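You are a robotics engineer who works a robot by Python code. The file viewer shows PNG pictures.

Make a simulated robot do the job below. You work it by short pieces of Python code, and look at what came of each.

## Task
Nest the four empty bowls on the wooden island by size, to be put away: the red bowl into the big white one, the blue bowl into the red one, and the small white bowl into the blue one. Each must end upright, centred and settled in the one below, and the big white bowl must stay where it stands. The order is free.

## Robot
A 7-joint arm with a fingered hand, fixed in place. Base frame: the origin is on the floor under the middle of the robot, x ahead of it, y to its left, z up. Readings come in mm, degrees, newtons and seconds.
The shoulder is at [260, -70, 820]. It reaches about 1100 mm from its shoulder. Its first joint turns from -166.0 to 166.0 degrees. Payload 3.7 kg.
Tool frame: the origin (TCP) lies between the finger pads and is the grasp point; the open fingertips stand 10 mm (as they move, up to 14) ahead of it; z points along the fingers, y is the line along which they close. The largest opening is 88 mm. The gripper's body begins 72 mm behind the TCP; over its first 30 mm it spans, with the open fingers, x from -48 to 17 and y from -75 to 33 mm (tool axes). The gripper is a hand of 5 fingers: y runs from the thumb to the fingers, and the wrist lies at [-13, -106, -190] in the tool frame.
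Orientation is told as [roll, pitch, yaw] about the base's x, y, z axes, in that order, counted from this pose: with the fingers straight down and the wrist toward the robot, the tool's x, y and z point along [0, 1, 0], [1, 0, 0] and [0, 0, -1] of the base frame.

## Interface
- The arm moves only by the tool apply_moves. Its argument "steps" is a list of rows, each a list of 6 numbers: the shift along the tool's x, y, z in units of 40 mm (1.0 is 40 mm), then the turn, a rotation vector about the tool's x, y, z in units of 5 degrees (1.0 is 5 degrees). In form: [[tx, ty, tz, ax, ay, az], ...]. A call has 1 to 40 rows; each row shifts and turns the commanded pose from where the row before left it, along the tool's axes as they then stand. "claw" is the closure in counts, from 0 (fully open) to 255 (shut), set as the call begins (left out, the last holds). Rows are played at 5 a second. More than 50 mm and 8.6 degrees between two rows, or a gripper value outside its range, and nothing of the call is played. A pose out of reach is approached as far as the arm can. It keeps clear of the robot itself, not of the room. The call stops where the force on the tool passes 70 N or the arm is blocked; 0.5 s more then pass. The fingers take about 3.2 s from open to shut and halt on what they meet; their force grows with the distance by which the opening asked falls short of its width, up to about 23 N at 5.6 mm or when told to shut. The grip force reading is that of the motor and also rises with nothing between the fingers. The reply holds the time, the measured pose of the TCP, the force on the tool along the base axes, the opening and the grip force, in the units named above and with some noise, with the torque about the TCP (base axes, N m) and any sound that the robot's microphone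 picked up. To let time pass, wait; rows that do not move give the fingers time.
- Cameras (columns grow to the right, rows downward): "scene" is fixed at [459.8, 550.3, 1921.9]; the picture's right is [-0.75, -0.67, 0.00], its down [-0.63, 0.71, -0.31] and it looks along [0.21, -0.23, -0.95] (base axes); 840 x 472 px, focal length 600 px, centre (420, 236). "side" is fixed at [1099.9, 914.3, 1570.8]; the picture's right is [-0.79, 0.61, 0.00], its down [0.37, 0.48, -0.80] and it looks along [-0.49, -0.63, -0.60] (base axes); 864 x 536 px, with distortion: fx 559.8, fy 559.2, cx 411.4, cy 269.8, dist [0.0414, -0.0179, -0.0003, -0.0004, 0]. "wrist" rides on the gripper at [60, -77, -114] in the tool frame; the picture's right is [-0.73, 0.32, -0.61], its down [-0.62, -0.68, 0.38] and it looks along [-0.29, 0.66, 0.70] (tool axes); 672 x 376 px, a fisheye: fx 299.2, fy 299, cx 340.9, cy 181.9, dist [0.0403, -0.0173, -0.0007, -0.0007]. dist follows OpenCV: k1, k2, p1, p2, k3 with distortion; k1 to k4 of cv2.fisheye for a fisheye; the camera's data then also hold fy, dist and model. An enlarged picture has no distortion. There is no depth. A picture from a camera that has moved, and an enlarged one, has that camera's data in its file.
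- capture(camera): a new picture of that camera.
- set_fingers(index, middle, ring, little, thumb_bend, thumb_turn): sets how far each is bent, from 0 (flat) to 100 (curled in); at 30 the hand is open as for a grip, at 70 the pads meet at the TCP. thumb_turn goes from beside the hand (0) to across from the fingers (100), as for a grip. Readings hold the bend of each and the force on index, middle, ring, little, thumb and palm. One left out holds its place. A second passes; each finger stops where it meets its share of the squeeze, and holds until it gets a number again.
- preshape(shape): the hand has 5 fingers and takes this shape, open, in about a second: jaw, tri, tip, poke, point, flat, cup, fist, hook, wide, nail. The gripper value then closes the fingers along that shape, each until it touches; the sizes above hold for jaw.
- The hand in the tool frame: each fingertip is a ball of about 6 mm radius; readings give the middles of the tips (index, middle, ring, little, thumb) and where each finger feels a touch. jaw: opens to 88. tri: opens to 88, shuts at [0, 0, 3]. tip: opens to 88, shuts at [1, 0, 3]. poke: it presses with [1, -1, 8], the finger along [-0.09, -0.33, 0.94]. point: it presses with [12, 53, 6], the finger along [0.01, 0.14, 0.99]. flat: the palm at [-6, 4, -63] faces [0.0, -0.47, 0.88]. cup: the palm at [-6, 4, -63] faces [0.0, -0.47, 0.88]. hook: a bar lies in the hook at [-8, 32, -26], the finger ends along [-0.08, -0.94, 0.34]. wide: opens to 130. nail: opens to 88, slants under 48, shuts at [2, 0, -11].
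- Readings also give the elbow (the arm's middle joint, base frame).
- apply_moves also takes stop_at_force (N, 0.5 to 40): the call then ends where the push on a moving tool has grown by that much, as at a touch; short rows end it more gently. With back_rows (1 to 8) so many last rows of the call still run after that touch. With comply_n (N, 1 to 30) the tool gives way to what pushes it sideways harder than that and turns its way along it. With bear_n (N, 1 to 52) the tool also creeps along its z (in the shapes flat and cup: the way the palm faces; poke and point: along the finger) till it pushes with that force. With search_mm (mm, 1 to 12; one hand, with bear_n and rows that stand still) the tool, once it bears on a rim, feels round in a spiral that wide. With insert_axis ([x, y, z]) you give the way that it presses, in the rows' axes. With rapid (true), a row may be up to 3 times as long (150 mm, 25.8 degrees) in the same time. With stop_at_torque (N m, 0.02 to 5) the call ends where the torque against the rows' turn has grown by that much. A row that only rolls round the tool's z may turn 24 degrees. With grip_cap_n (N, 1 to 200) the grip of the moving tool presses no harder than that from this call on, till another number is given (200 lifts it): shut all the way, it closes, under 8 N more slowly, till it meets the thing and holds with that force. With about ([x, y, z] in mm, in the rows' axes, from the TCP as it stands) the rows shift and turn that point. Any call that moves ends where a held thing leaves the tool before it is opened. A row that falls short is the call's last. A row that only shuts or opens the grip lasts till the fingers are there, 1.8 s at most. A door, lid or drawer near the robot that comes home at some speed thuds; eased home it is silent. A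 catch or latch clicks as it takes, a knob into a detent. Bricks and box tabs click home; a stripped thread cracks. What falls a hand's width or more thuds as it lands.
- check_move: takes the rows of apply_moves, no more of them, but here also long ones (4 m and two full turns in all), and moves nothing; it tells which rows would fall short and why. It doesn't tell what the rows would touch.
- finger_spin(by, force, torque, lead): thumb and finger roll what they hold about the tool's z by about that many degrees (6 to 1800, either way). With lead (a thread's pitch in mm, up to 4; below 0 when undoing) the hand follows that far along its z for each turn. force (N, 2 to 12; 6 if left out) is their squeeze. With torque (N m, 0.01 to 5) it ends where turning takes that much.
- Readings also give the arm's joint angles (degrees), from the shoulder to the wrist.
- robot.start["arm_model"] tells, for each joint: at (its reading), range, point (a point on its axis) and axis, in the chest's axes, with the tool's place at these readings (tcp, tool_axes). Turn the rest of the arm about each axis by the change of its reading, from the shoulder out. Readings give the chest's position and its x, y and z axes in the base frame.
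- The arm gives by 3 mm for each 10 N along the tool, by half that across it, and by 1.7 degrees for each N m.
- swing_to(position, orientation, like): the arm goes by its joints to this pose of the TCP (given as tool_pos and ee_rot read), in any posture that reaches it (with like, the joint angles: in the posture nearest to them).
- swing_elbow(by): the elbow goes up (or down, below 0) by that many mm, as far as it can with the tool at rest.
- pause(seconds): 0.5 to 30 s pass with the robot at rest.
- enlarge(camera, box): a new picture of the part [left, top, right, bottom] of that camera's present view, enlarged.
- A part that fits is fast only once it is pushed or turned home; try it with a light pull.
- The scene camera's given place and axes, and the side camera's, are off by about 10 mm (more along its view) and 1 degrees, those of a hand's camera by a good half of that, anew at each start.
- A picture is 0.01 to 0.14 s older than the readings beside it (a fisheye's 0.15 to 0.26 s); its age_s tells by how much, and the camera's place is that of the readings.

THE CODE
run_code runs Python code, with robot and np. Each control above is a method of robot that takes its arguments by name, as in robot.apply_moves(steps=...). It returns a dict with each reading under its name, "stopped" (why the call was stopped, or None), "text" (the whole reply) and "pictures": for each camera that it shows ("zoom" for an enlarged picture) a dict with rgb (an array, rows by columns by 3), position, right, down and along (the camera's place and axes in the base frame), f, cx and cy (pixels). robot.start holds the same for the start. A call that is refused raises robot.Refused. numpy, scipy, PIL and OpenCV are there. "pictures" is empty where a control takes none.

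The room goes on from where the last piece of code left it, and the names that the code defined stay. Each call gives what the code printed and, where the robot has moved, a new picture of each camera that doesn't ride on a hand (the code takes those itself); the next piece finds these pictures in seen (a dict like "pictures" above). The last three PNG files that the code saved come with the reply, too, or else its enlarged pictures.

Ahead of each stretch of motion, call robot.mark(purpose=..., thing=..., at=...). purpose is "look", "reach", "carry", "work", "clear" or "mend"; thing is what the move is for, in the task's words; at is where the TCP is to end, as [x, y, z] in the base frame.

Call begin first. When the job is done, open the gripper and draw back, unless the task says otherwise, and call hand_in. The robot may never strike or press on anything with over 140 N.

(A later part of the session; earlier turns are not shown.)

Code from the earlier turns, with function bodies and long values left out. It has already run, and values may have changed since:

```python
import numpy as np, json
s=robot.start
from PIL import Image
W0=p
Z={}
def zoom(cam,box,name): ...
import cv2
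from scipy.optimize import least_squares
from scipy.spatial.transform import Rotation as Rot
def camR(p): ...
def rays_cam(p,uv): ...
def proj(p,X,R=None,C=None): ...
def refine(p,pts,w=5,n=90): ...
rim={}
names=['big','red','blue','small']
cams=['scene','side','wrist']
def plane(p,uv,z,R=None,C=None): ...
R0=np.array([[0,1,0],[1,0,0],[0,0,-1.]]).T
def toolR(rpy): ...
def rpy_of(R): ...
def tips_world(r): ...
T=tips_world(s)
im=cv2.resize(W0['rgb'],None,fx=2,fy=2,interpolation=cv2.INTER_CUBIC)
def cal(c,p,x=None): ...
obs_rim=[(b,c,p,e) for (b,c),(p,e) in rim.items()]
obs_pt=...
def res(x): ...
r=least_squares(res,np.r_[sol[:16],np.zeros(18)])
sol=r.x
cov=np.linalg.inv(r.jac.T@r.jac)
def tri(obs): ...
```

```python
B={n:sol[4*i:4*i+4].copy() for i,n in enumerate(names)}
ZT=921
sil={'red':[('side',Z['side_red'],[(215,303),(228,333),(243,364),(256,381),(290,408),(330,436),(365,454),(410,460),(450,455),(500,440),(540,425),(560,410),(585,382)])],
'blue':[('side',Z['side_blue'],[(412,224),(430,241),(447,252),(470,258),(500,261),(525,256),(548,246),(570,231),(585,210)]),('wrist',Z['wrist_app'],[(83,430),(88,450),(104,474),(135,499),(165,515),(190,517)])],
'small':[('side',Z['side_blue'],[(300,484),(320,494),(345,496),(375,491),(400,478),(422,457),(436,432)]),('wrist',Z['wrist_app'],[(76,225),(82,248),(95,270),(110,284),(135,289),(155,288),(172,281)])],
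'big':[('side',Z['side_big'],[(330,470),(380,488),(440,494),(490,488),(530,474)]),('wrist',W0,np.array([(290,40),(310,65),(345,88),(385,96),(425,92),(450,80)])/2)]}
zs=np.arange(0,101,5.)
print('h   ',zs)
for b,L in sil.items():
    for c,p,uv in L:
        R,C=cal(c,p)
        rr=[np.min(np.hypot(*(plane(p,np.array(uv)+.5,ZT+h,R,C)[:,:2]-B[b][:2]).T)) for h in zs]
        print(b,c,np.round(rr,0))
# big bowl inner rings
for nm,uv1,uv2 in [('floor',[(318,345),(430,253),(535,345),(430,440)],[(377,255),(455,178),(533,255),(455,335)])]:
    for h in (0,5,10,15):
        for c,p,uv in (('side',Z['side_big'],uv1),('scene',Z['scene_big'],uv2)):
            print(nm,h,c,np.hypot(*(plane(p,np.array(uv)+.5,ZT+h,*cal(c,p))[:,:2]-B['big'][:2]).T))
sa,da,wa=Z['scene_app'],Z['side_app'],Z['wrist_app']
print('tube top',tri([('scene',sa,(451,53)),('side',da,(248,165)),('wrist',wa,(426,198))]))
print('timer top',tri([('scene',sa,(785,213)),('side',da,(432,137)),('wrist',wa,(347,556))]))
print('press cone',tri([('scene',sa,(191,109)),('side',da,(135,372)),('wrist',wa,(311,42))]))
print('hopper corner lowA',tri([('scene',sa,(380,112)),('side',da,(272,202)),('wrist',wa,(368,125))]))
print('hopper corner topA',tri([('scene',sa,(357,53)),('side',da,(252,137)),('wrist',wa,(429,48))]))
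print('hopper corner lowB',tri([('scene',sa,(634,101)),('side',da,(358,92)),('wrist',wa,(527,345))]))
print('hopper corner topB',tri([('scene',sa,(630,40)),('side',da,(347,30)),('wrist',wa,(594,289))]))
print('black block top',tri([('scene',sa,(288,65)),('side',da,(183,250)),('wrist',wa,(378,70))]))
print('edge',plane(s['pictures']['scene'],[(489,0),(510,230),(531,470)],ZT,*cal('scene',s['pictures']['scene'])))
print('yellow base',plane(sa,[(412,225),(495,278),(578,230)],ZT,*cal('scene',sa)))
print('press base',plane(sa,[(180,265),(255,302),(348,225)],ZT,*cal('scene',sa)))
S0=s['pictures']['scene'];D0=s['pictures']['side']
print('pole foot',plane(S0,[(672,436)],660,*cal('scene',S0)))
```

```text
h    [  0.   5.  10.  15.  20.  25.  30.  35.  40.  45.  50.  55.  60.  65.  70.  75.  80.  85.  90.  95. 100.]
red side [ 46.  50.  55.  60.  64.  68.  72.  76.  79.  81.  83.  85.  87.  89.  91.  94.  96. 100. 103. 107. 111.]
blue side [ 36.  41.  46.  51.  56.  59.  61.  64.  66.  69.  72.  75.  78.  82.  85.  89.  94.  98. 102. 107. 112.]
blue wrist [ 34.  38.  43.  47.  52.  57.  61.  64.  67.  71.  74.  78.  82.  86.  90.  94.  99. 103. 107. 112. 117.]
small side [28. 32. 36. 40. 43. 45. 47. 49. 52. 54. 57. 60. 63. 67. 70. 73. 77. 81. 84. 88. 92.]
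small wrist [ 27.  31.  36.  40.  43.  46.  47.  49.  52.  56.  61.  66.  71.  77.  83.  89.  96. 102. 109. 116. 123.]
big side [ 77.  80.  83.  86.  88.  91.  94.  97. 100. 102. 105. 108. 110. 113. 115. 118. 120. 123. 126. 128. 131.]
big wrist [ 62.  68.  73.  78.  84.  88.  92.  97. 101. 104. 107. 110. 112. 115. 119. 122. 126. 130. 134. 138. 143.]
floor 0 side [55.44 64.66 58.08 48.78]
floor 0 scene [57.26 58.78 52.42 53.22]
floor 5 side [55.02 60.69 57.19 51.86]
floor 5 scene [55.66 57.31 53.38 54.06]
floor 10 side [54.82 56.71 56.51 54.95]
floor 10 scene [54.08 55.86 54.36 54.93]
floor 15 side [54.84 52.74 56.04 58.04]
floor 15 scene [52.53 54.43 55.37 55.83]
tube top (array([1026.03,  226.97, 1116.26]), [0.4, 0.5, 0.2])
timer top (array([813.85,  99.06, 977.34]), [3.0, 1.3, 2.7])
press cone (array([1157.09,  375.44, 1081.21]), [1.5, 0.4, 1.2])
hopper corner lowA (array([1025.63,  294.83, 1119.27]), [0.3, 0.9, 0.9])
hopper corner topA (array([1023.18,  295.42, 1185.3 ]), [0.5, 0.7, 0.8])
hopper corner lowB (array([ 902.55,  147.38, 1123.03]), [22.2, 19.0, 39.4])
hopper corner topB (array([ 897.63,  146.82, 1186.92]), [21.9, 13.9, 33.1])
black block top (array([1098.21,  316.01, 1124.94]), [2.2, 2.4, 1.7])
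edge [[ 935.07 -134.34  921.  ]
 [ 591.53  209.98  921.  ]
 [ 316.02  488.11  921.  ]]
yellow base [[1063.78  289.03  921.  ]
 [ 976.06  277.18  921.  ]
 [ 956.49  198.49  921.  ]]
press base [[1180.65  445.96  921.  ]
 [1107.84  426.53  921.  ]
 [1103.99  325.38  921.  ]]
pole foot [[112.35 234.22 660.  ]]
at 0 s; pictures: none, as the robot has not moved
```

```python
P0=np.array(s['tool_pos']); Rt0=toolR(s['ee_rot'])
def totool(X,r=s): return (np.array(X)-np.array(r['tool_pos']))@toolR(r['ee_rot'])
sh,ch=Z['side_hand'],Z['scene_hand']
for nm,o in [('idx PIP disc',[('side',sh,(361,285)),('wrist',W0,(380,151.5)),('scene',ch,(414,169))]),
             ('idx DIP disc',[('side',sh,(335,355)),('wrist',W0,(358.5,162.5)),('scene',ch,(387,167))]),
             ('mid PIP disc',[('side',sh,(287,268)),('scene',ch,(409,115))]),
             ('mid DIP disc',[('side',sh,(276,350)),('scene',ch,(388,133))]),
             ('idx MCP',[('side',sh,(390,155)),('scene',ch,(476,151))]),
             ('thumb IP disc',[('side',sh,(531,283)),('wrist',W0,(304,327.5)),('scene',ch,(569,293))]),
             ('thumb MCP',[('side',sh,(507,198)),('wrist',W0,(372,300)),('scene',ch,(574,258))]),
             ('thumb base',[('side',sh,(515,85)),('wrist',W0,(468,228))]),
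             ]:
    X,e=tri(o); print(nm,totool(X),e)
print('hopper B',plane(sa,[(630,40)],1185,*cal('scene',sa)),plane(sa,[(634,101)],1119,*cal('scene',sa)))
print('hopper side',plane(da,[(347,30),(248,25),(135,130),(252,137)],1185,*cal('side',da)))
zoom('wrist',[250,110,520,376],'wrist_hand')
zoom('side',[440,0,540,85],'side_hand2')
```

```text
idx PIP disc [ 13.81  35.99 -31.45] [0.7, 0.8, 0.3]
idx DIP disc [ 11.55  43.34 -11.41] [1.0, 0.3, 1.0]
mid PIP disc [ -2.71  51.75 -34.92] [0.5, 0.5]
mid DIP disc [ -3.65  52.69 -10.26] [0.0, 0.0]
idx MCP [  9.26  23.95 -65.58] [0.6, 0.6]
thumb IP disc [  7.73 -46.33 -16.38] [0.4, 0.7, 0.9]
thumb MCP [  5.4  -34.78 -43.04] [0.9, 1.4, 2.1]
thumb base [ 11.47 -24.94 -79.5 ] [0.8, 0.8]
hopper B [[ 899.31  169.75 1185.  ]] [[ 901.3   169.98 1119.  ]]
hopper side [[ 898.98  170.91 1185.  ]
 [ 971.04  103.22 1185.  ]
 [1093.87  228.64 1185.  ]
 [1022.91  295.   1185.  ]]
wrist_hand {'position': array([ 308.2,  271.8, 1384.2]), 'right': array([ 0.32, -0.73,  0.61]), 'down': array([-0.68, -0.62, -0.38]), 'along': array([ 0.66, -0.29, -0.7 ]), 'f': 580.5, 'cx': 209.4, 'cy': 165.2, 'age_s': 0.185, 'rgb': (672, 672, 3)}
side_hand2 {'position': array([1099.9,  914.3, 1570.8]), 'right': array([-0.79,  0.61,  0.  ]), 'down': array([ 0.37,  0.48, -0.8 ]), 'along': array([-0.49, -0.63, -0.6 ]), 'f': 3591.6, 'cx': -69.4, 'cy': 1717.0, 'age_s': 0.031, 'rgb': (538, 864, 3)}
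at 0 s; pictures: wrist_hand.png, side_hand2.png
```

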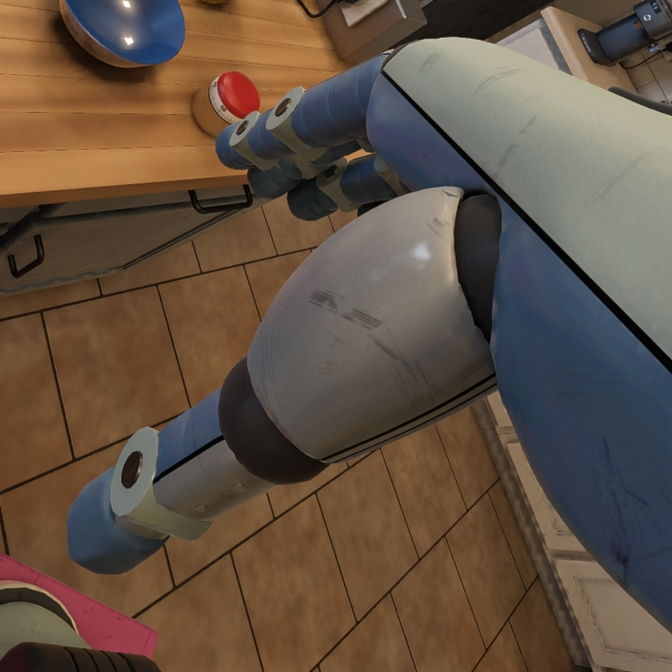

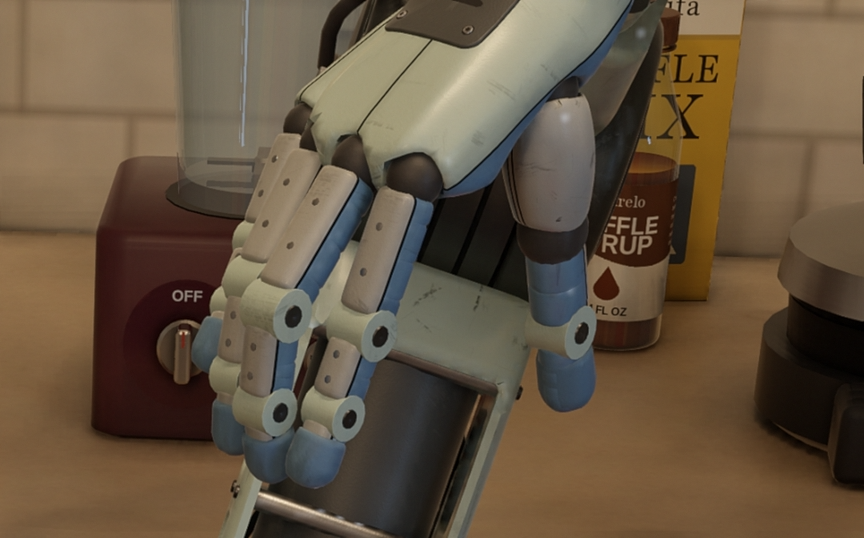

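```python
from scipy.spatial.transform import Slerp
last=s
def pose(r=None):
    r=last if r is None else r
    return np.array(r['tool_pos'],float), toolR(r['ee_rot'])
def bez(ctrl,n=400):
    t=np.linspace(0,1,n)[:,None,None]; Q=np.array(ctrl,float)[None].repeat(n,0)
    while Q.shape[1]>1: Q=Q[:,:-1]*(1-t)+Q[:,1:]*t
    return Q[:,0]
def timed(curve,Ra,Rb,vmax=38,ramp=3,rot_span=(0,1),wmax=6):
    sl=np.r_[0,np.cumsum(np.linalg.norm(np.diff(curve,axis=0),axis=1))]; L=sl[-1]
    sp=Slerp([0,1],Rot.from_matrix([Ra,Rb])); ang=np.degrees(Rot.from_matrix(Ra.T@Rb).magnitude())
    for n in range(2,41):
        k=np.arange(n)+1; w=np.sin(np.minimum(1,np.minimum(k,n+1-k)/(ramp+1))*np.pi/2)**2
        f=np.cumsum(w)/w.sum(); g=np.clip((f-rot_span[0])/(rot_span[1]-rot_span[0]),0,1)
        if rot_span!=(0,1): g=g*g*(3-2*g)
        if w.max()/w.sum()*L<=vmax and np.diff(np.r_[0,g]).max()*ang<=wmax: break
    Ps=np.stack([np.interp(f*L,sl,curve[:,i]) for i in range(3)],1)
    return list(zip(Ps,sp(np.clip(g,0,1)).as_matrix()))
def rows_of(poses,start=None):
    P,R=pose() if start is None else start; rows=[]
    for Pn,Rn in poses:
        rows.append([float(v) for v in np.r_[R.T@(Pn-P)/40,np.degrees(Rot.from_matrix(R.T@Rn).as_rotvec())/5]]); P,R=Pn,Rn
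    return rows
def show(r):
    for k,v in r.items():
        if k not in('pictures','text','chest position','chest axes'): print(k,v)
def go(rows,**kw):
    global last
    last=robot.apply_moves(steps=rows,**kw); show(last); return last
UP=np.array([0,0,1.])
def grasp_pose(b,alpha,yaw,tilt,depth,clear,thumb,rt=7.0):
    u=np.array([np.cos(np.radians(yaw)),np.sin(np.radians(yaw)),0]); a=np.radians(alpha)
    Q=np.array(b[:3])-b[3]*u; d=np.sin(a)*u-np.cos(a)*UP; n=-np.cos(a)*u-np.sin(a)*UP
    R=toolR([0,-tilt,yaw])
    return Q+depth*d+(rt+clear)*n-R@np.array(thumb),R,d
Ppre,Rg,d=grasp_pose(B['red'],22,35,15,-25,7,[0,-24,6])
Pa,Ra=pose()
ps=timed(bez([Pa,Pa+(Ppre-Pa)*[.5,.5,.2],Ppre-d*90,Ppre]),Ra,Rg)
rows1=rows_of(ps); print(Ppre,len(rows1))
print(robot.check_move(steps=rows1)['text'])
Pg,_,_=grasp_pose(B['red'],22,35,15,32,1,[0,-24,6])
chk=[(Ppre,Rg),(Pg,Rg),(Pg+[0,0,130],Rg),(Pg+[285,122,130],Rg),(Pg+[285,122,10],Rg),(Pg+[285,122,100],Rg)]
for nm,al,yw in (('blue',25,15),('small',22,28)):
    Pq,Rq,_=grasp_pose(B[nm],al,yw,al-7,22,1,[0,-24,6]); sh_=np.r_[B['big'][:2]-B[nm][:2],0]
    chk+=[(Pq+[0,0,100],Rq),(Pq,Rq),(Pq+[0,0,130],Rq),(Pq+sh_+[0,0,130],Rq),(Pq+sh_+[0,0,20],Rq),(Pq+sh_+[0,0,130],Rq)]
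print(robot.check_move(steps=rows_of(chk))['text'])
```

```text
[ 427.35  390.05 1039.13] 12
every row is in reach
fingertips at the last pose, as now bent (base frame): [[463.0, 423.0, 1050.0], [472.0, 412.0, 1050.0], [479.0, 400.0, 1052.0], [482.0, 386.0, 1067.0], [387.0, 364.0, 1026.0]]
every row is in reach
fingertips at the last pose, as now bent (base frame): [[805.0, 582.0, 1099.0], [813.0, 570.0, 1098.0], [819.0, 558.0, 1101.0], [819.0, 543.0, 1116.0], [723.0, 533.0, 1074.0]]
at 0 s; pictures: scene, side
```

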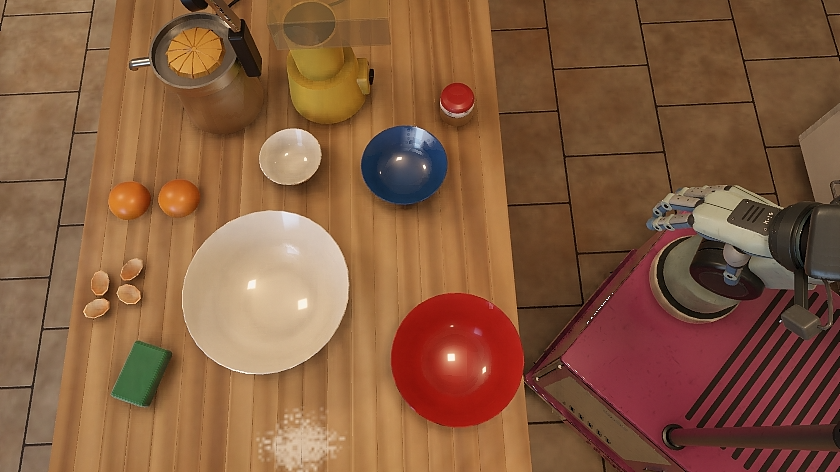

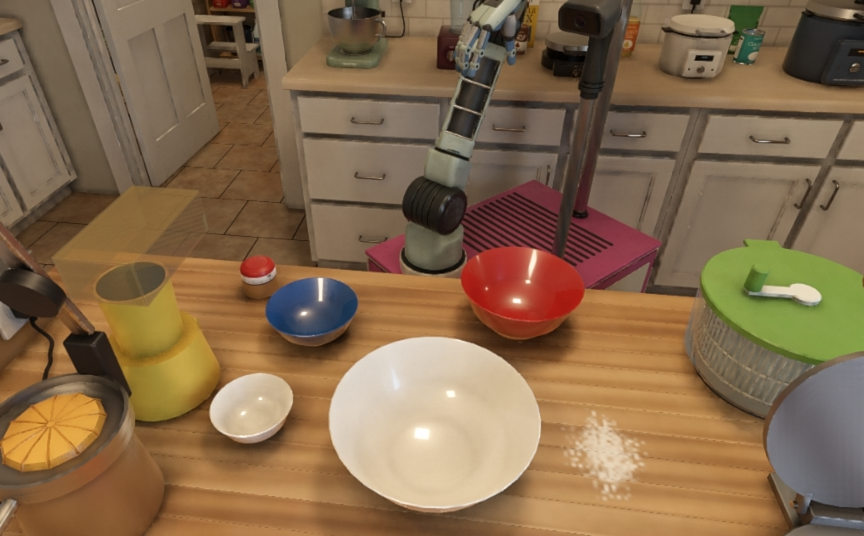

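```python
zoom('side',[380,0,700,290],'side_pole')
zoom('scene',[600,230,840,472],'scene_pole')
for z in (640,660,900,1100,1300):
    print(z,plane(D0,[(560,250),(572,180),(583,115),(592,70),(590,15),(560,15),(620,15)],z,*cal('side',D0))[:,:2].round(0).tolist())
    print('   ',plane(S0,[(672,436),(760,436),(838,435)],z,*cal('scene',S0))[:,:2].round(0).tolist())
```

```text
side_pole {'position': array([1099.9,  914.3, 1570.8]), 'right': array([-0.79,  0.61,  0.  ]), 'down': array([ 0.37,  0.48, -0.8 ]), 'along': array([-0.49, -0.63, -0.6 ]), 'f': 1045.4, 'cx': 194.1, 'cy': 499.7, 'age_s': 0.031, 'rgb': (538, 864, 3)}
scene_pole {'position': array([ 459.8,  550.3, 1921.9]), 'right': array([-0.75, -0.67,  0.  ]), 'down': array([-0.63,  0.71, -0.31]), 'along': array([ 0.21, -0.23, -0.95]), 'f': 1169.9, 'cx': 20.8, 'cy': 11.7, 'age_s': 0.044, 'rgb': (472, 840, 3)}
640 [[-72.0, 110.0], [-442.0, -152.0], [-958.0, -517.0], [-1494.0, -889.0], [-2464.0, -1666.0], [-2304.0, -1796.0], [-2624.0, -1536.0]]
    [[107.0, 229.0], [-22.0, 111.0], [-134.0, 4.0]]
660 [[-47.0, 127.0], [-409.0, -129.0], [-914.0, -486.0], [-1439.0, -850.0], [-2388.0, -1611.0], [-2231.0, -1738.0], [-2544.0, -1484.0]]
    [[112.0, 234.0], [-14.0, 118.0], [-125.0, 13.0]]
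900 [[254.0, 333.0], [-13.0, 145.0], [-384.0, -118.0], [-771.0, -386.0], [-1469.0, -946.0], [-1353.0, -1040.0], [-1584.0, -852.0]]
    [[180.0, 295.0], [78.0, 201.0], [-12.0, 116.0]]
1100 [[504.0, 505.0], [317.0, 373.0], [57.0, 188.0], [-214.0, 0.0], [-704.0, -392.0], [-622.0, -458.0], [-784.0, -326.0]]
    [[237.0, 346.0], [154.0, 270.0], [82.0, 202.0]]
1300 [[755.0, 676.0], [648.0, 601.0], [498.0, 495.0], [343.0, 387.0], [62.0, 162.0], [109.0, 124.0], [16.0, 200.0]]
    [[293.0, 397.0], [231.0, 340.0], [177.0, 288.0]]
at 0 s; pictures: side_pole.png, scene_pole.png
```

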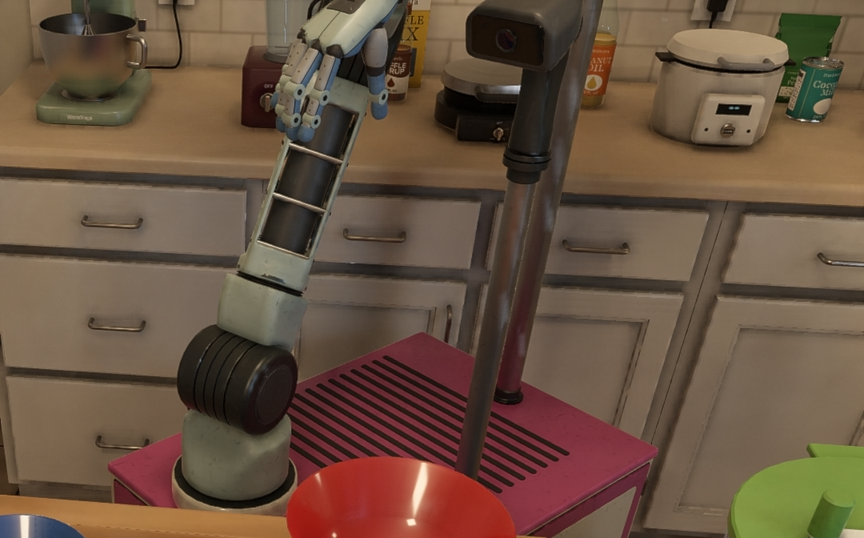

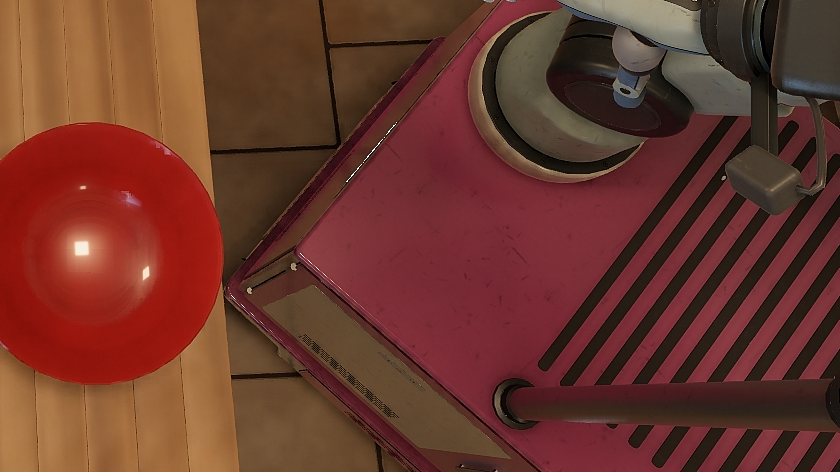

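```python
Ppre,Rg,d=grasp_pose(B['red'],22,38,15,-22,7,[0,-24,6])
Pa,Ra=pose()
ps=timed(bez([Pa,Pa+(Ppre-Pa)*[.9,.5,.2],Ppre-d*80,Ppre]),Ra,Rg)
robot.mark(purpose='reach',thing='red bowl',at=[float(v) for v in Ppre])
go(rows_of(ps),claw=150)
print(Ppre)
W1=robot.capture(camera='wrist')['pictures']['wrist']
Image.fromarray(cv2.resize(W1['rgb'],None,fx=2,fy=2,interpolation=cv2.INTER_CUBIC)).save('w1.png')
def zoom_at(cam,X,half,name,marks=None):
    p0=S0 if cam=='scene' else D0
    c=proj(p0,X,*cal(cam,p0))[0]; H,W=p0['rgb'].shape[:2]
    box=[int(max(0,c[0]-half*1.5)),int(max(0,c[1]-half)),int(min(W,c[0]+half*1.5)),int(min(H,c[1]+half))]
    z=robot.enlarge(camera=cam,box=box)['pictures']['zoom']; Z[name]=z
    im=z['rgb'].copy()
    if marks is not None:
        for q in proj(z,marks,*cal(cam,z))-0.5: cv2.circle(im,(int(round(q[0])),int(round(q[1]))),2,(0,255,0),-1)
    Image.fromarray(im).save(name+'.png'); return z
r1=last
zoom_at('side',Ppre+[0,0,10],60,'s1',tips_world(last)); zoom_at('scene',Ppre+[20,20,0],80,'c1',tips_world(last));
```

```text
stopped None
clock 3.5
tool_pos [430.7, 388.9, 1036.3]
ee_rot [0.4, -14.8, 38.1]
wrist_force [0.9, 0.1, 0.4]
torque [-0.03, 0.01, 0.01]
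gripper_width 36.4
grasp_force 0.1
shape jaw
bend [54.0, 54.0, 53.0, 53.0, 53.0, 100.0]
finger forces [0.1, 0.0, 0.0, 0.0, 0.0, 0.0]
fingertips [[4.9, 23.7, 3.5], [-8.5, 23.9, 3.6], [-22.7, 25.6, 0.3], [-36.3, 26.4, -10.2], [-0.2, -24.6, 2.2]]
joint angles [-14.1, -20.5, 51.1, 119.5, -18.4, 28.8, 44.7]
elbow [116.8, -72.2, 1265.0]
joints allow a turn about the tool's z of [40.0, -210.0]
[ 431.34  386.56 1036.35]
at 4 s; pictures: scene, side, w1.png, s1.png, c1.png
```

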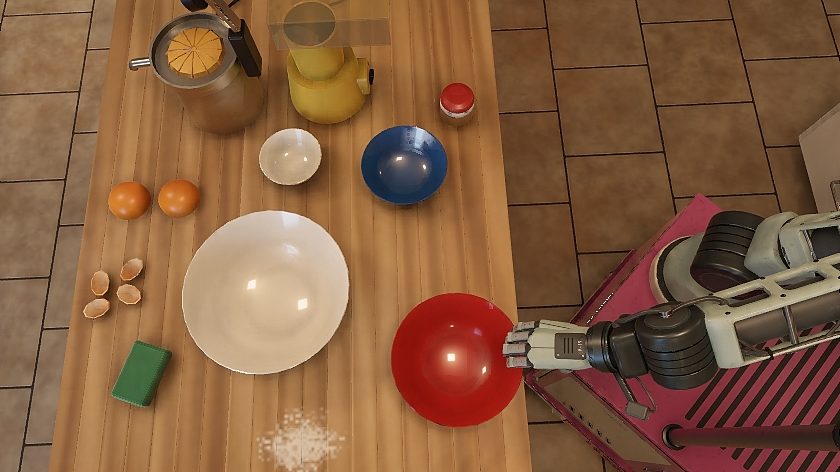

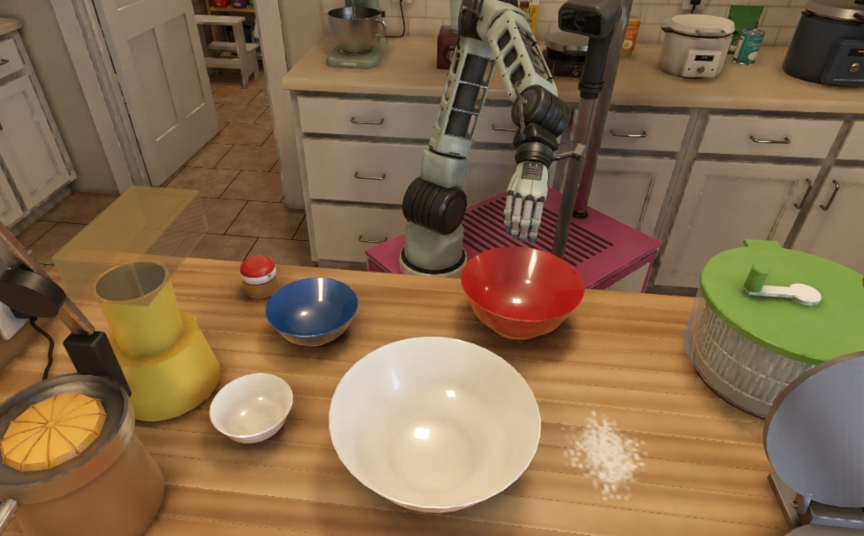

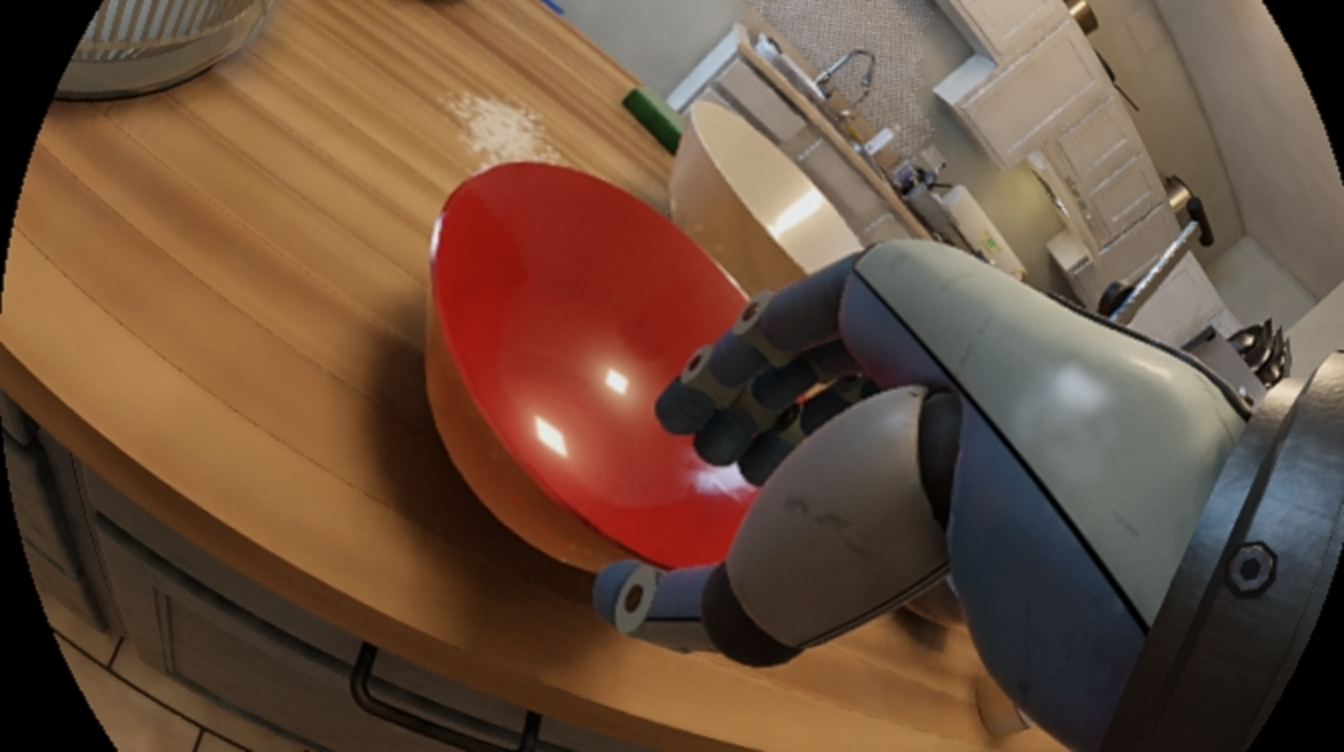

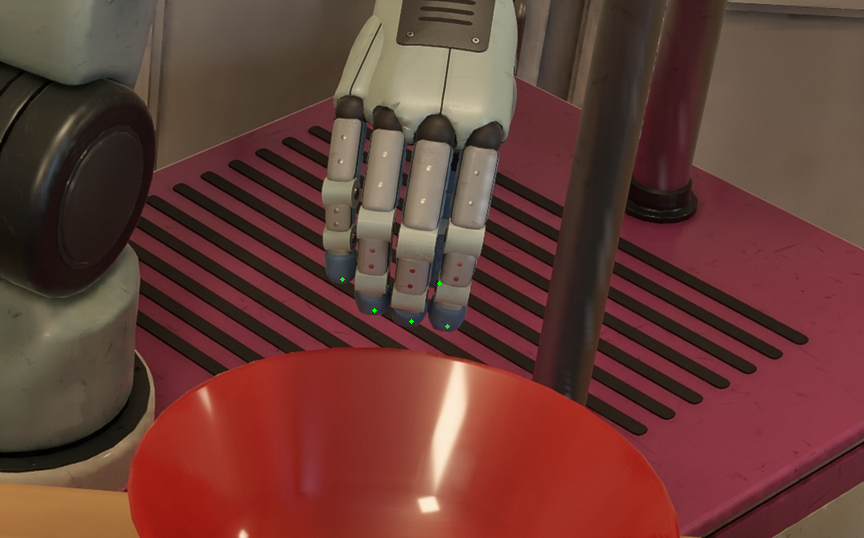

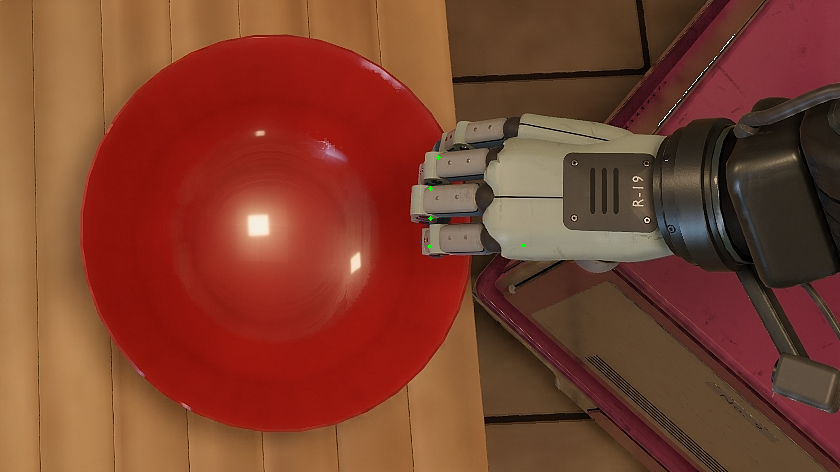

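```python
def circle_pts(b,n=120,normal=None):
    t=np.linspace(0,2*np.pi,n,endpoint=False)
    nz=UP if normal is None else np.array(normal)/np.linalg.norm(normal)
    e1=np.cross([0,1,0],nz); e1/=np.linalg.norm(e1); e2=np.cross(nz,e1)
    return np.array(b[:3])+b[3]*(np.cos(t)[:,None]*e1+np.sin(t)[:,None]*e2)
zw=robot.enlarge(camera='wrist',box=[195,40,450,340])['pictures']['zoom']; Z['w1z']=zw
print({k:(v if k!='rgb' else v.shape) for k,v in zw.items()})
im=cv2.resize(zw['rgb'],None,fx=2,fy=2,interpolation=cv2.INTER_CUBIC)
for X in (circle_pts(B['red']),circle_pts(B['big']),tips_world(last)):
    for q in proj(zw,X,*cal('wrist',zw))*2: cv2.circle(im,(int(q[0]),int(q[1])),2,(0,255,0),-1)
Image.fromarray(im).save('w1z.png')
print(totool(W0['position'],s),totool(W1['position'],r1))
```

```text
{'position': array([ 312.5,  369.8, 1124.6]), 'right': array([ 0.57, -0.48,  0.67]), 'down': array([-0.06, -0.84, -0.55]), 'along': array([ 0.82,  0.27, -0.5 ]), 'f': 568.3, 'cx': 382.2, 'cy': 314.1, 'age_s': 0.177, 'rgb': (672, 672, 3)}
[  59.8  -75.5 -113. ] [  58.68  -78.77 -111.73]
at 4 s; pictures: w1z.png
```

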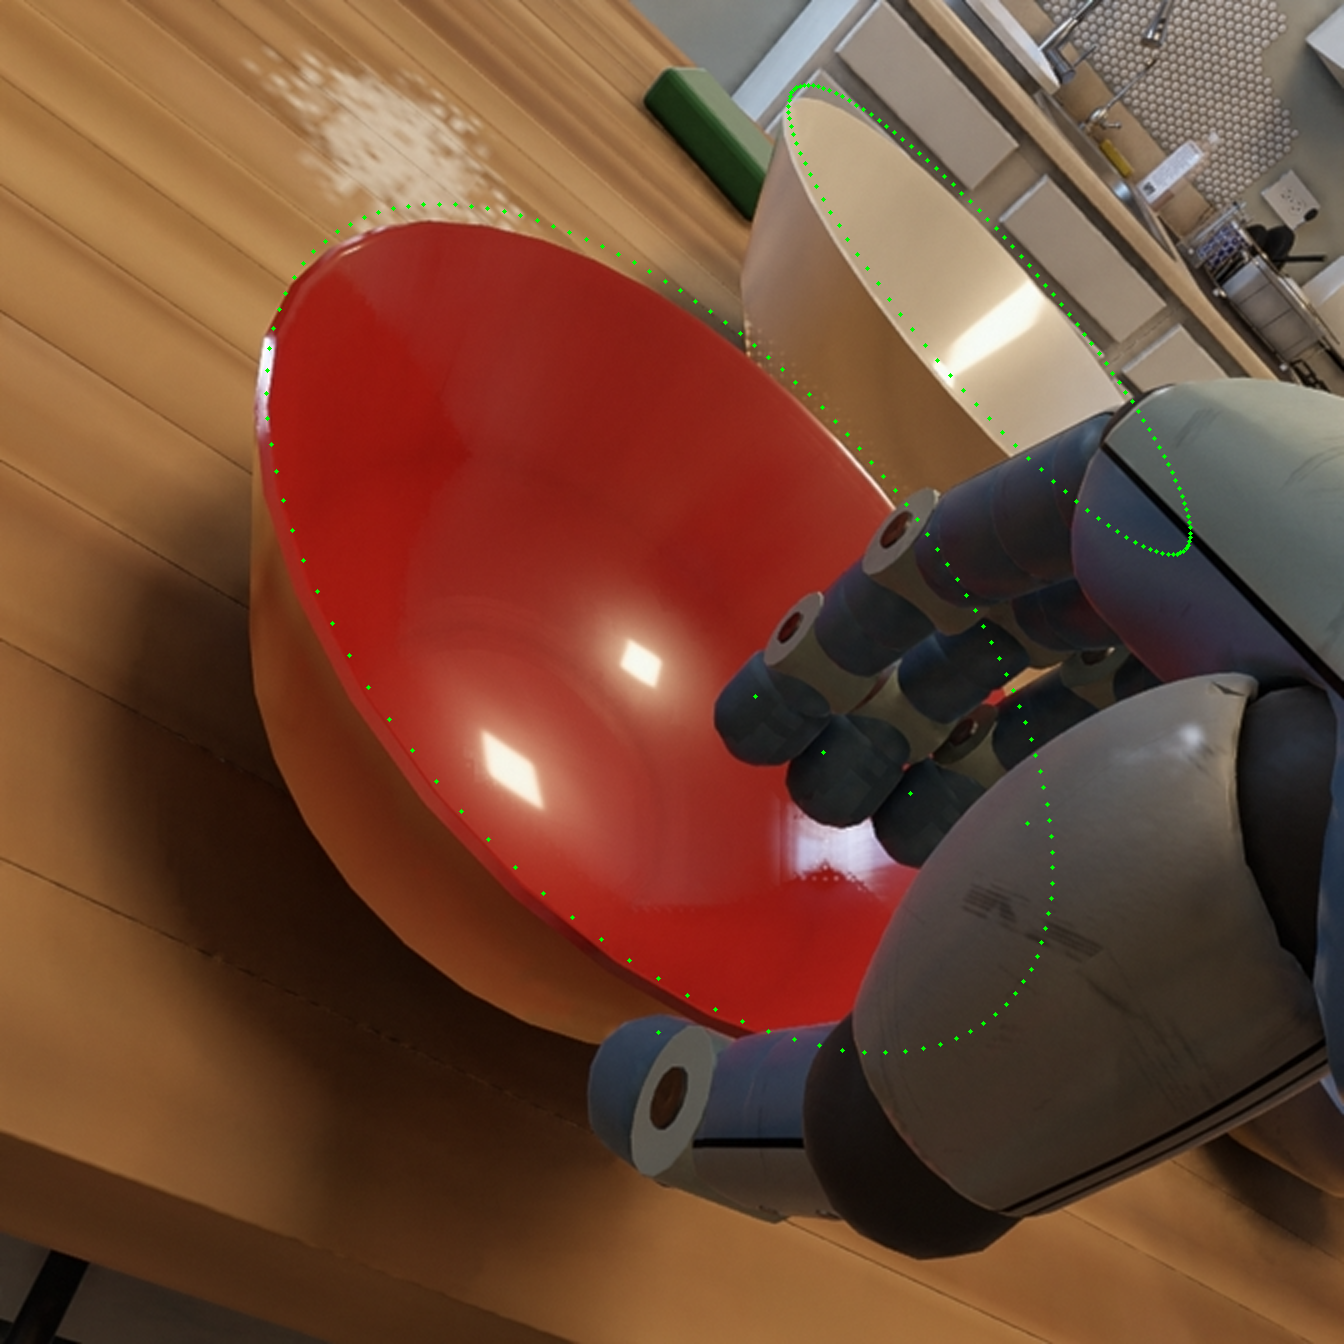

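```python
for i in range(3):
    r=robot.capture(camera='wrist'); print([k for k in r if k!='pictures'], r.get('tool_pos'), r.get('ee_rot'), r['pictures']['wrist']['position'])
print((W1['position']-Ppre)@Rg, Rg.T@camR(W1))
print(Rt0.T@camR(W0))
print(np.degrees(Rot.from_matrix((Rg.T@camR(W1))@(Rt0.T@camR(W0)).T).as_rotvec()))
print(robot.check_move(steps=[[0,0,0,0,0,0]])['text']); print(tips_world(last)); print(Ppre+np.array(last['fingertips'])@Rg.T)
e_red=np.array([(262,345),(275,310),(300,273),(340,243),(390,226),(445,221),(500,228),(560,248),(620,276),(680,314),(740,358),(800,408),(850,458),(885,497),(256,400),(258,450),(272,520),(296,590),(327,655),(366,722),(410,785),(460,843),(515,896),(575,945),(640,988),(700,1020)])/2-0.5
e_big=np.array([(800,98),(840,108),(880,133),(940,182),(1000,242),(1060,308),(1110,372),(789,120),(800,162),(830,220),(875,290),(930,363),(990,435)])/2-0.5
obs_rim+=[('red','wrist',zw,e_red),('big','wrist',zw,e_big)]
T1=(tips_world(r1)+Ppre+np.array(r1['fingertips'])@Rg.T)/2
obs_pt=[('side',Z['side_hand'],T[[0,1,2,4]],np.array([(305,395),(268,390),(238,367),(520,331)]),8),
        ('scene',Z['scene_hand'],T[[0,4]],np.array([(374,160),(567,295)]),4.5),
        ('wrist',W0,T[[0,1,2,4]],np.array([(708,346),(742,378),(782,400),(588,697)])/2,5),
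        ('wrist',zw,T1[[0,1,2,4]],np.array([(760,718),(835,780),(918,822),(650,1085)])/2,9),
        ('side',Z['s1'],T1[[0,1,2,3]],np.array([(447,316),(411,311),(374,301),(342,270)]),6)]
r=least_squares(res,sol); sol=r.x
print(r.cost); print(sol[:16].reshape(4,4)); print(sol[16:].reshape(3,6))
cov=np.linalg.inv(r.jac.T@r.jac); print(np.sqrt(np.diag(cov))[:16].reshape(4,4))
for c,p,X,uv,sg in obs_pt: print(c,(proj(p,X,*cal(c,p))-uv).ravel())
for b,c,p,e in obs_rim:
    bx=sol[4*names.index(b):][:4]; X=plane(p,e+.5,bx[2],*cal(c,p)); rr=np.hypot(*(X[:,:2]-bx[:2]).T)-bx[3]; print(b,c,rr.mean().round(2),rr.std().round(2))
```

```text
['stopped', 'text', 'taken'] None None [ 312.5  369.8 1124.6]
['stopped', 'text', 'taken'] None None [ 312.5  369.8 1124.6]
['stopped', 'text', 'taken'] None None [ 312.5  369.8 1124.6]
[  59.96  -77.58 -112.15] [[-0.73 -0.62 -0.29]
 [ 0.32 -0.68  0.66]
 [-0.6   0.38  0.7 ]]
[[-0.73 -0.62 -0.29]
 [ 0.32 -0.68  0.66]
 [-0.6   0.38  0.7 ]]
[ 0.11 -0.07  0.06]
every row is in reach
fingertips at the last pose, as now bent (base frame): [[446.0, 406.0, 1040.0], [455.0, 395.0, 1040.0], [464.0, 384.0, 1043.0], [470.0, 373.0, 1053.0], [412.0, 373.0, 1028.0]]
[[ 446.39  407.46 1039.  ]
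 [ 454.85  397.07 1038.87]
 [ 464.27  386.38 1042.4 ]
 [ 471.23  374.46 1052.66]
 [ 412.54  374.43 1027.89]]
[[ 447.08  405.07 1039.1 ]
 [ 455.5   394.64 1039.06]
 [ 464.86  383.94 1042.68]
 [ 471.7   372.03 1053.03]
 [ 413.19  372.12 1027.85]]
79.03664463319461
[[ 801.43  568.01 1016.55  129.12]
 [ 513.53  447.58 1005.87   99.31]
 [ 798.69  258.47  977.87   74.06]
 [ 961.44  377.22  967.64   54.63]]
[[-8.59 -2.35  6.17  0.28 -1.23 -0.09]
 [-6.81 -0.28  5.67  0.47  0.27  0.25]
 [ 3.88 -5.16  7.06 -0.45  0.27  0.38]]
[[1.58 1.56 0.81 0.37]
 [0.83 1.01 0.78 0.3 ]
 [1.32 1.4  1.06 0.24]
 [1.79 1.79 1.12 0.2 ]]
side [ -2.58  -8.16   3.58 -10.45   3.22  -6.49  -3.15  -6.62]
scene [6.04 1.32 4.83 1.75]
wrist [-1.23  4.56 -2.49  3.61 -3.34  4.04 -7.34  4.27]
wrist [-6.42  0.46 -9.12 -2.79 -6.31 -3.15 -2.25 -8.72]
side [ 3.02 -2.55  3.43 -1.62  3.81 -3.19  3.24 -2.19]
red side 0.16 0.4
blue side -0.14 0.81
small side -0.04 0.19
big side -0.12 0.26
red scene -0.07 0.46
blue scene 0.15 0.44
small scene 0.0 0.2
big scene 0.13 0.31
red wrist -0.07 1.23
blue wrist -0.48 1.54
small wrist 0.25 1.5
red wrist -0.29 1.22
big wrist -0.45 2.75
at 4 s; pictures: scene, side
```

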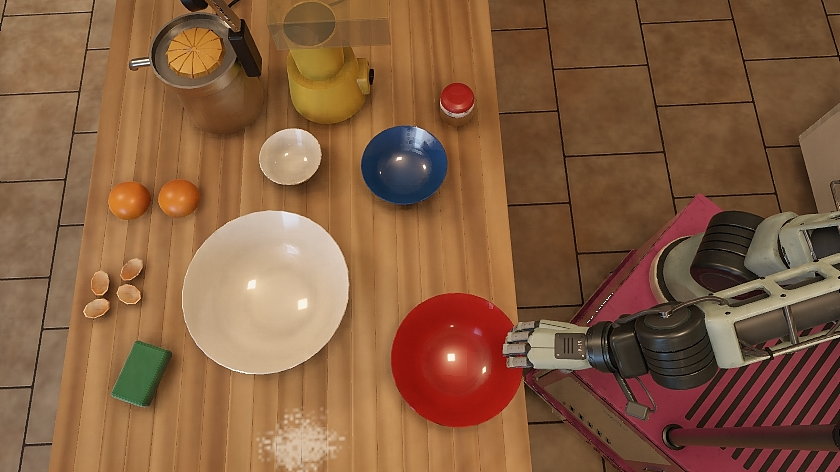

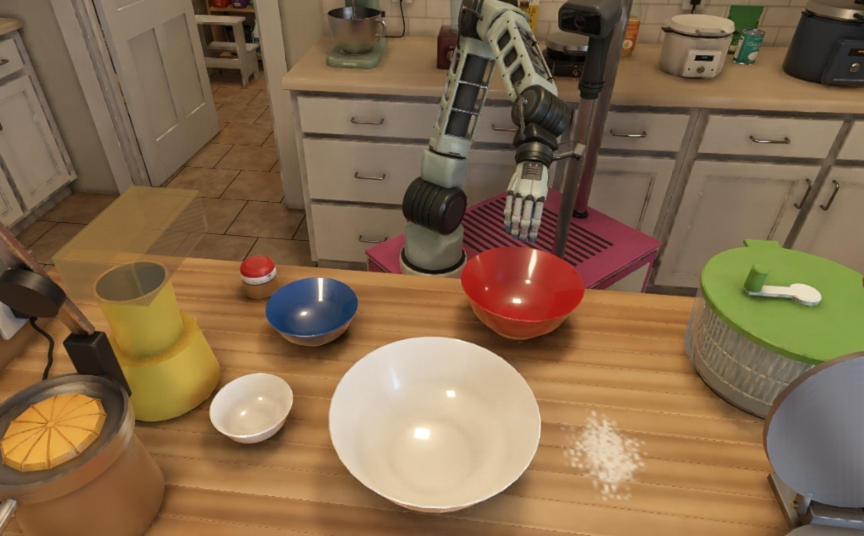

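```python
B={n:sol[4*i:4*i+4].copy() for i,n in enumerate(names)}
def on_toolplane(p,uv,x,P,R,c='wrist'):
    Rc,C=cal(c,p); d=rays_cam(p,np.array(uv,float))@Rc.T@R; C=(C-P)@R
    return C+d*((np.array(x)-C[0])/d[:,0])[:,None]
print('open: IP, MCP, idxPIP, idxDIP');print(on_toolplane(W0,[(304,327.5),(372,300),(380,151.5),(358.5,162.5)],[7.7,1,13.8,11.5],P0,Rt0))
print('now');print(on_toolplane(zw,np.array([(668,1097),(935,1120),(895,530),(790,628),(650,1085)])/2,[7.5,0.5,13.8,11.8,-0.2],Ppre,Rg))
for nm,o in [('idx PIP disc',[('side',sh,(361,285)),('wrist',W0,(380,151.5)),('scene',ch,(414,169))]),
             ('idx DIP disc',[('side',sh,(335,355)),('wrist',W0,(358.5,162.5)),('scene',ch,(387,167))]),
             ('thumb IP disc',[('side',sh,(531,283)),('wrist',W0,(304,327.5)),('scene',ch,(569,293))])]:
    X,e=tri(o); print(nm,totool(X),e)
zt=[tri([('scene',Z['scene_flour'],a),('side',Z['side_flour'],b)])[0][2] for a,b in [((632,279),(379,67)),((515,108),(228,140)),((361,332),(458,288)),((465,340),(452,207)),((148,283),(430,480)),((310,182),(313,323))]]
print(np.mean(zt))
```

```text
open: IP, MCP, idxPIP, idxDIP
[[  7.7  -42.13 -17.71]
 [  1.   -29.73 -40.8 ]
 [ 13.8   37.31 -34.23]
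 [ 11.5   46.   -12.74]]
now
[[  7.5  -32.84 -17.26]
 [  0.5  -33.76 -45.16]
 [ 13.8   33.43 -30.51]
 [ 11.8   29.67  -9.8 ]
 [ -0.2  -25.64   1.89]]
idx PIP disc [ 14.23  38.06 -31.18] [2.2, 2.5, 0.4]
idx DIP disc [ 11.9   45.56 -11.06] [2.5, 1.8, 0.7]
thumb IP disc [  8.74 -43.95 -16.02] [2.0, 2.7, 1.3]
917.2791711649747
at 4 s; pictures: none, as the robot has not moved
```

```python
ZT=917.5
sil['red'].append(('wrist',zw,np.array([(251,480),(250,560),(250,640),(256,700),(275,765),(305,830),(350,885),(405,940),(465,990),(535,1025),(590,1042)])/2-.5))
sil['big'].append(('wrist',zw,np.array([(780,145),(765,190),(748,245),(741,280),(744,320),(748,350)])/2-.5))
prof={}
for b,L in sil.items():
    H=B[b][2]-ZT; hs=np.linspace(0,H,200)
    RR=np.hstack([np.array([np.hypot(*(plane(p,np.array(uv)+.5,ZT+h,*cal(c,p))[:,:2]-B[b][:2]).T) for h in hs]) for c,p,uv in L])
    f=lambda x: np.r_[(RR-np.interp(hs,[0,x[2],H],[x[0],x[1],B[b][3]])[:,None]).min(0),(x[0]-.45*B[b][3])/5]
    r=least_squares(f,[.45*B[b][3],.78*B[b][3],.42*H],diff_step=1e-2); prof[b]=r.x
    print(b,'H',H.round(1),r.x,r.x/[B[b][3],B[b][3],H],'angle',np.degrees(np.arctan2(B[b][3]-r.x[1],H-r.x[2])).round(1),'rms',r.fun.std().round(2))
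```

```text
red H 88.4 [46.51 78.51 36.96] [0.47 0.79 0.42] angle 22.0 rms 0.5
blue H 60.4 [34.21 59.24 26.71] [0.46 0.8  0.44] angle 23.8 rms 1.09
small H 50.1 [25.56 41.24 18.84] [0.47 0.75 0.38] angle 23.2 rms 0.76
big H 99.0 [60.97 99.15 37.2 ] [0.47 0.77 0.38] angle 25.9 rms 0.68
at 4 s; pictures: none, as the robot has not moved
```

```python
cur=(np.array([430.7,387.3,1036.3]),Rg)
TH=[-0.8,-24.6,2.2]
Pg,Rg,d=grasp_pose(B['red'],22,38,9,30,1.0,TH,rt=6.5)
ps=timed(bez([cur[0],cur[0]+d*35,Pg]),cur[1],Rg,vmax=14,ramp=2)
print(Pg,len(ps))
robot.mark(purpose='reach',thing='red bowl',at=[float(v) for v in Pg])
go(rows_of(ps,cur)); cur=(Pg,Rg)
def wshot(name,marks=()):
    z=robot.enlarge(camera='wrist',box=[195,40,450,340])['pictures']['zoom']; Z[name]=z
    im=cv2.resize(z['rgb'],None,fx=2,fy=2,interpolation=cv2.INTER_CUBIC)
    for X in marks:
        for q in proj(z,X,*cal('wrist',z))*2:
            if np.abs(q).max()<3000: cv2.circle(im,(int(q[0]),int(q[1])),2,(0,255,0),-1)
    Image.fromarray(im).save(name+'.png'); return z
wshot('w2',[circle_pts(B['red']),tips_world(last)]);
```

```text
[457.03 404.45 981.27] 7
stopped None
clock 5.4
tool_pos [457.6, 404.5, 982.1]
ee_rot [0.1, -9.0, 38.1]
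wrist_force [1.2, 0.1, 0.2]
torque [0.05, 0.0, -0.01]
gripper_width 36.4
grasp_force 0.0
shape jaw
bend [54.0, 54.0, 53.0, 53.0, 53.0, 100.0]
finger forces [0.0, 0.0, 0.0, 0.1, 0.0, 0.0]
fingertips [[4.9, 23.7, 3.5], [-8.5, 23.9, 3.6], [-22.7, 25.6, 0.3], [-36.3, 26.4, -10.2], [-0.2, -24.6, 2.2]]
joint angles [-3.8, -12.8, 62.5, 119.7, -24.3, 27.9, 49.5]
elbow [172.9, -38.6, 1278.4]
joints allow a turn about the tool's z of [50.0, -20.0]
at 5 s; pictures: scene, side, w2.png
```

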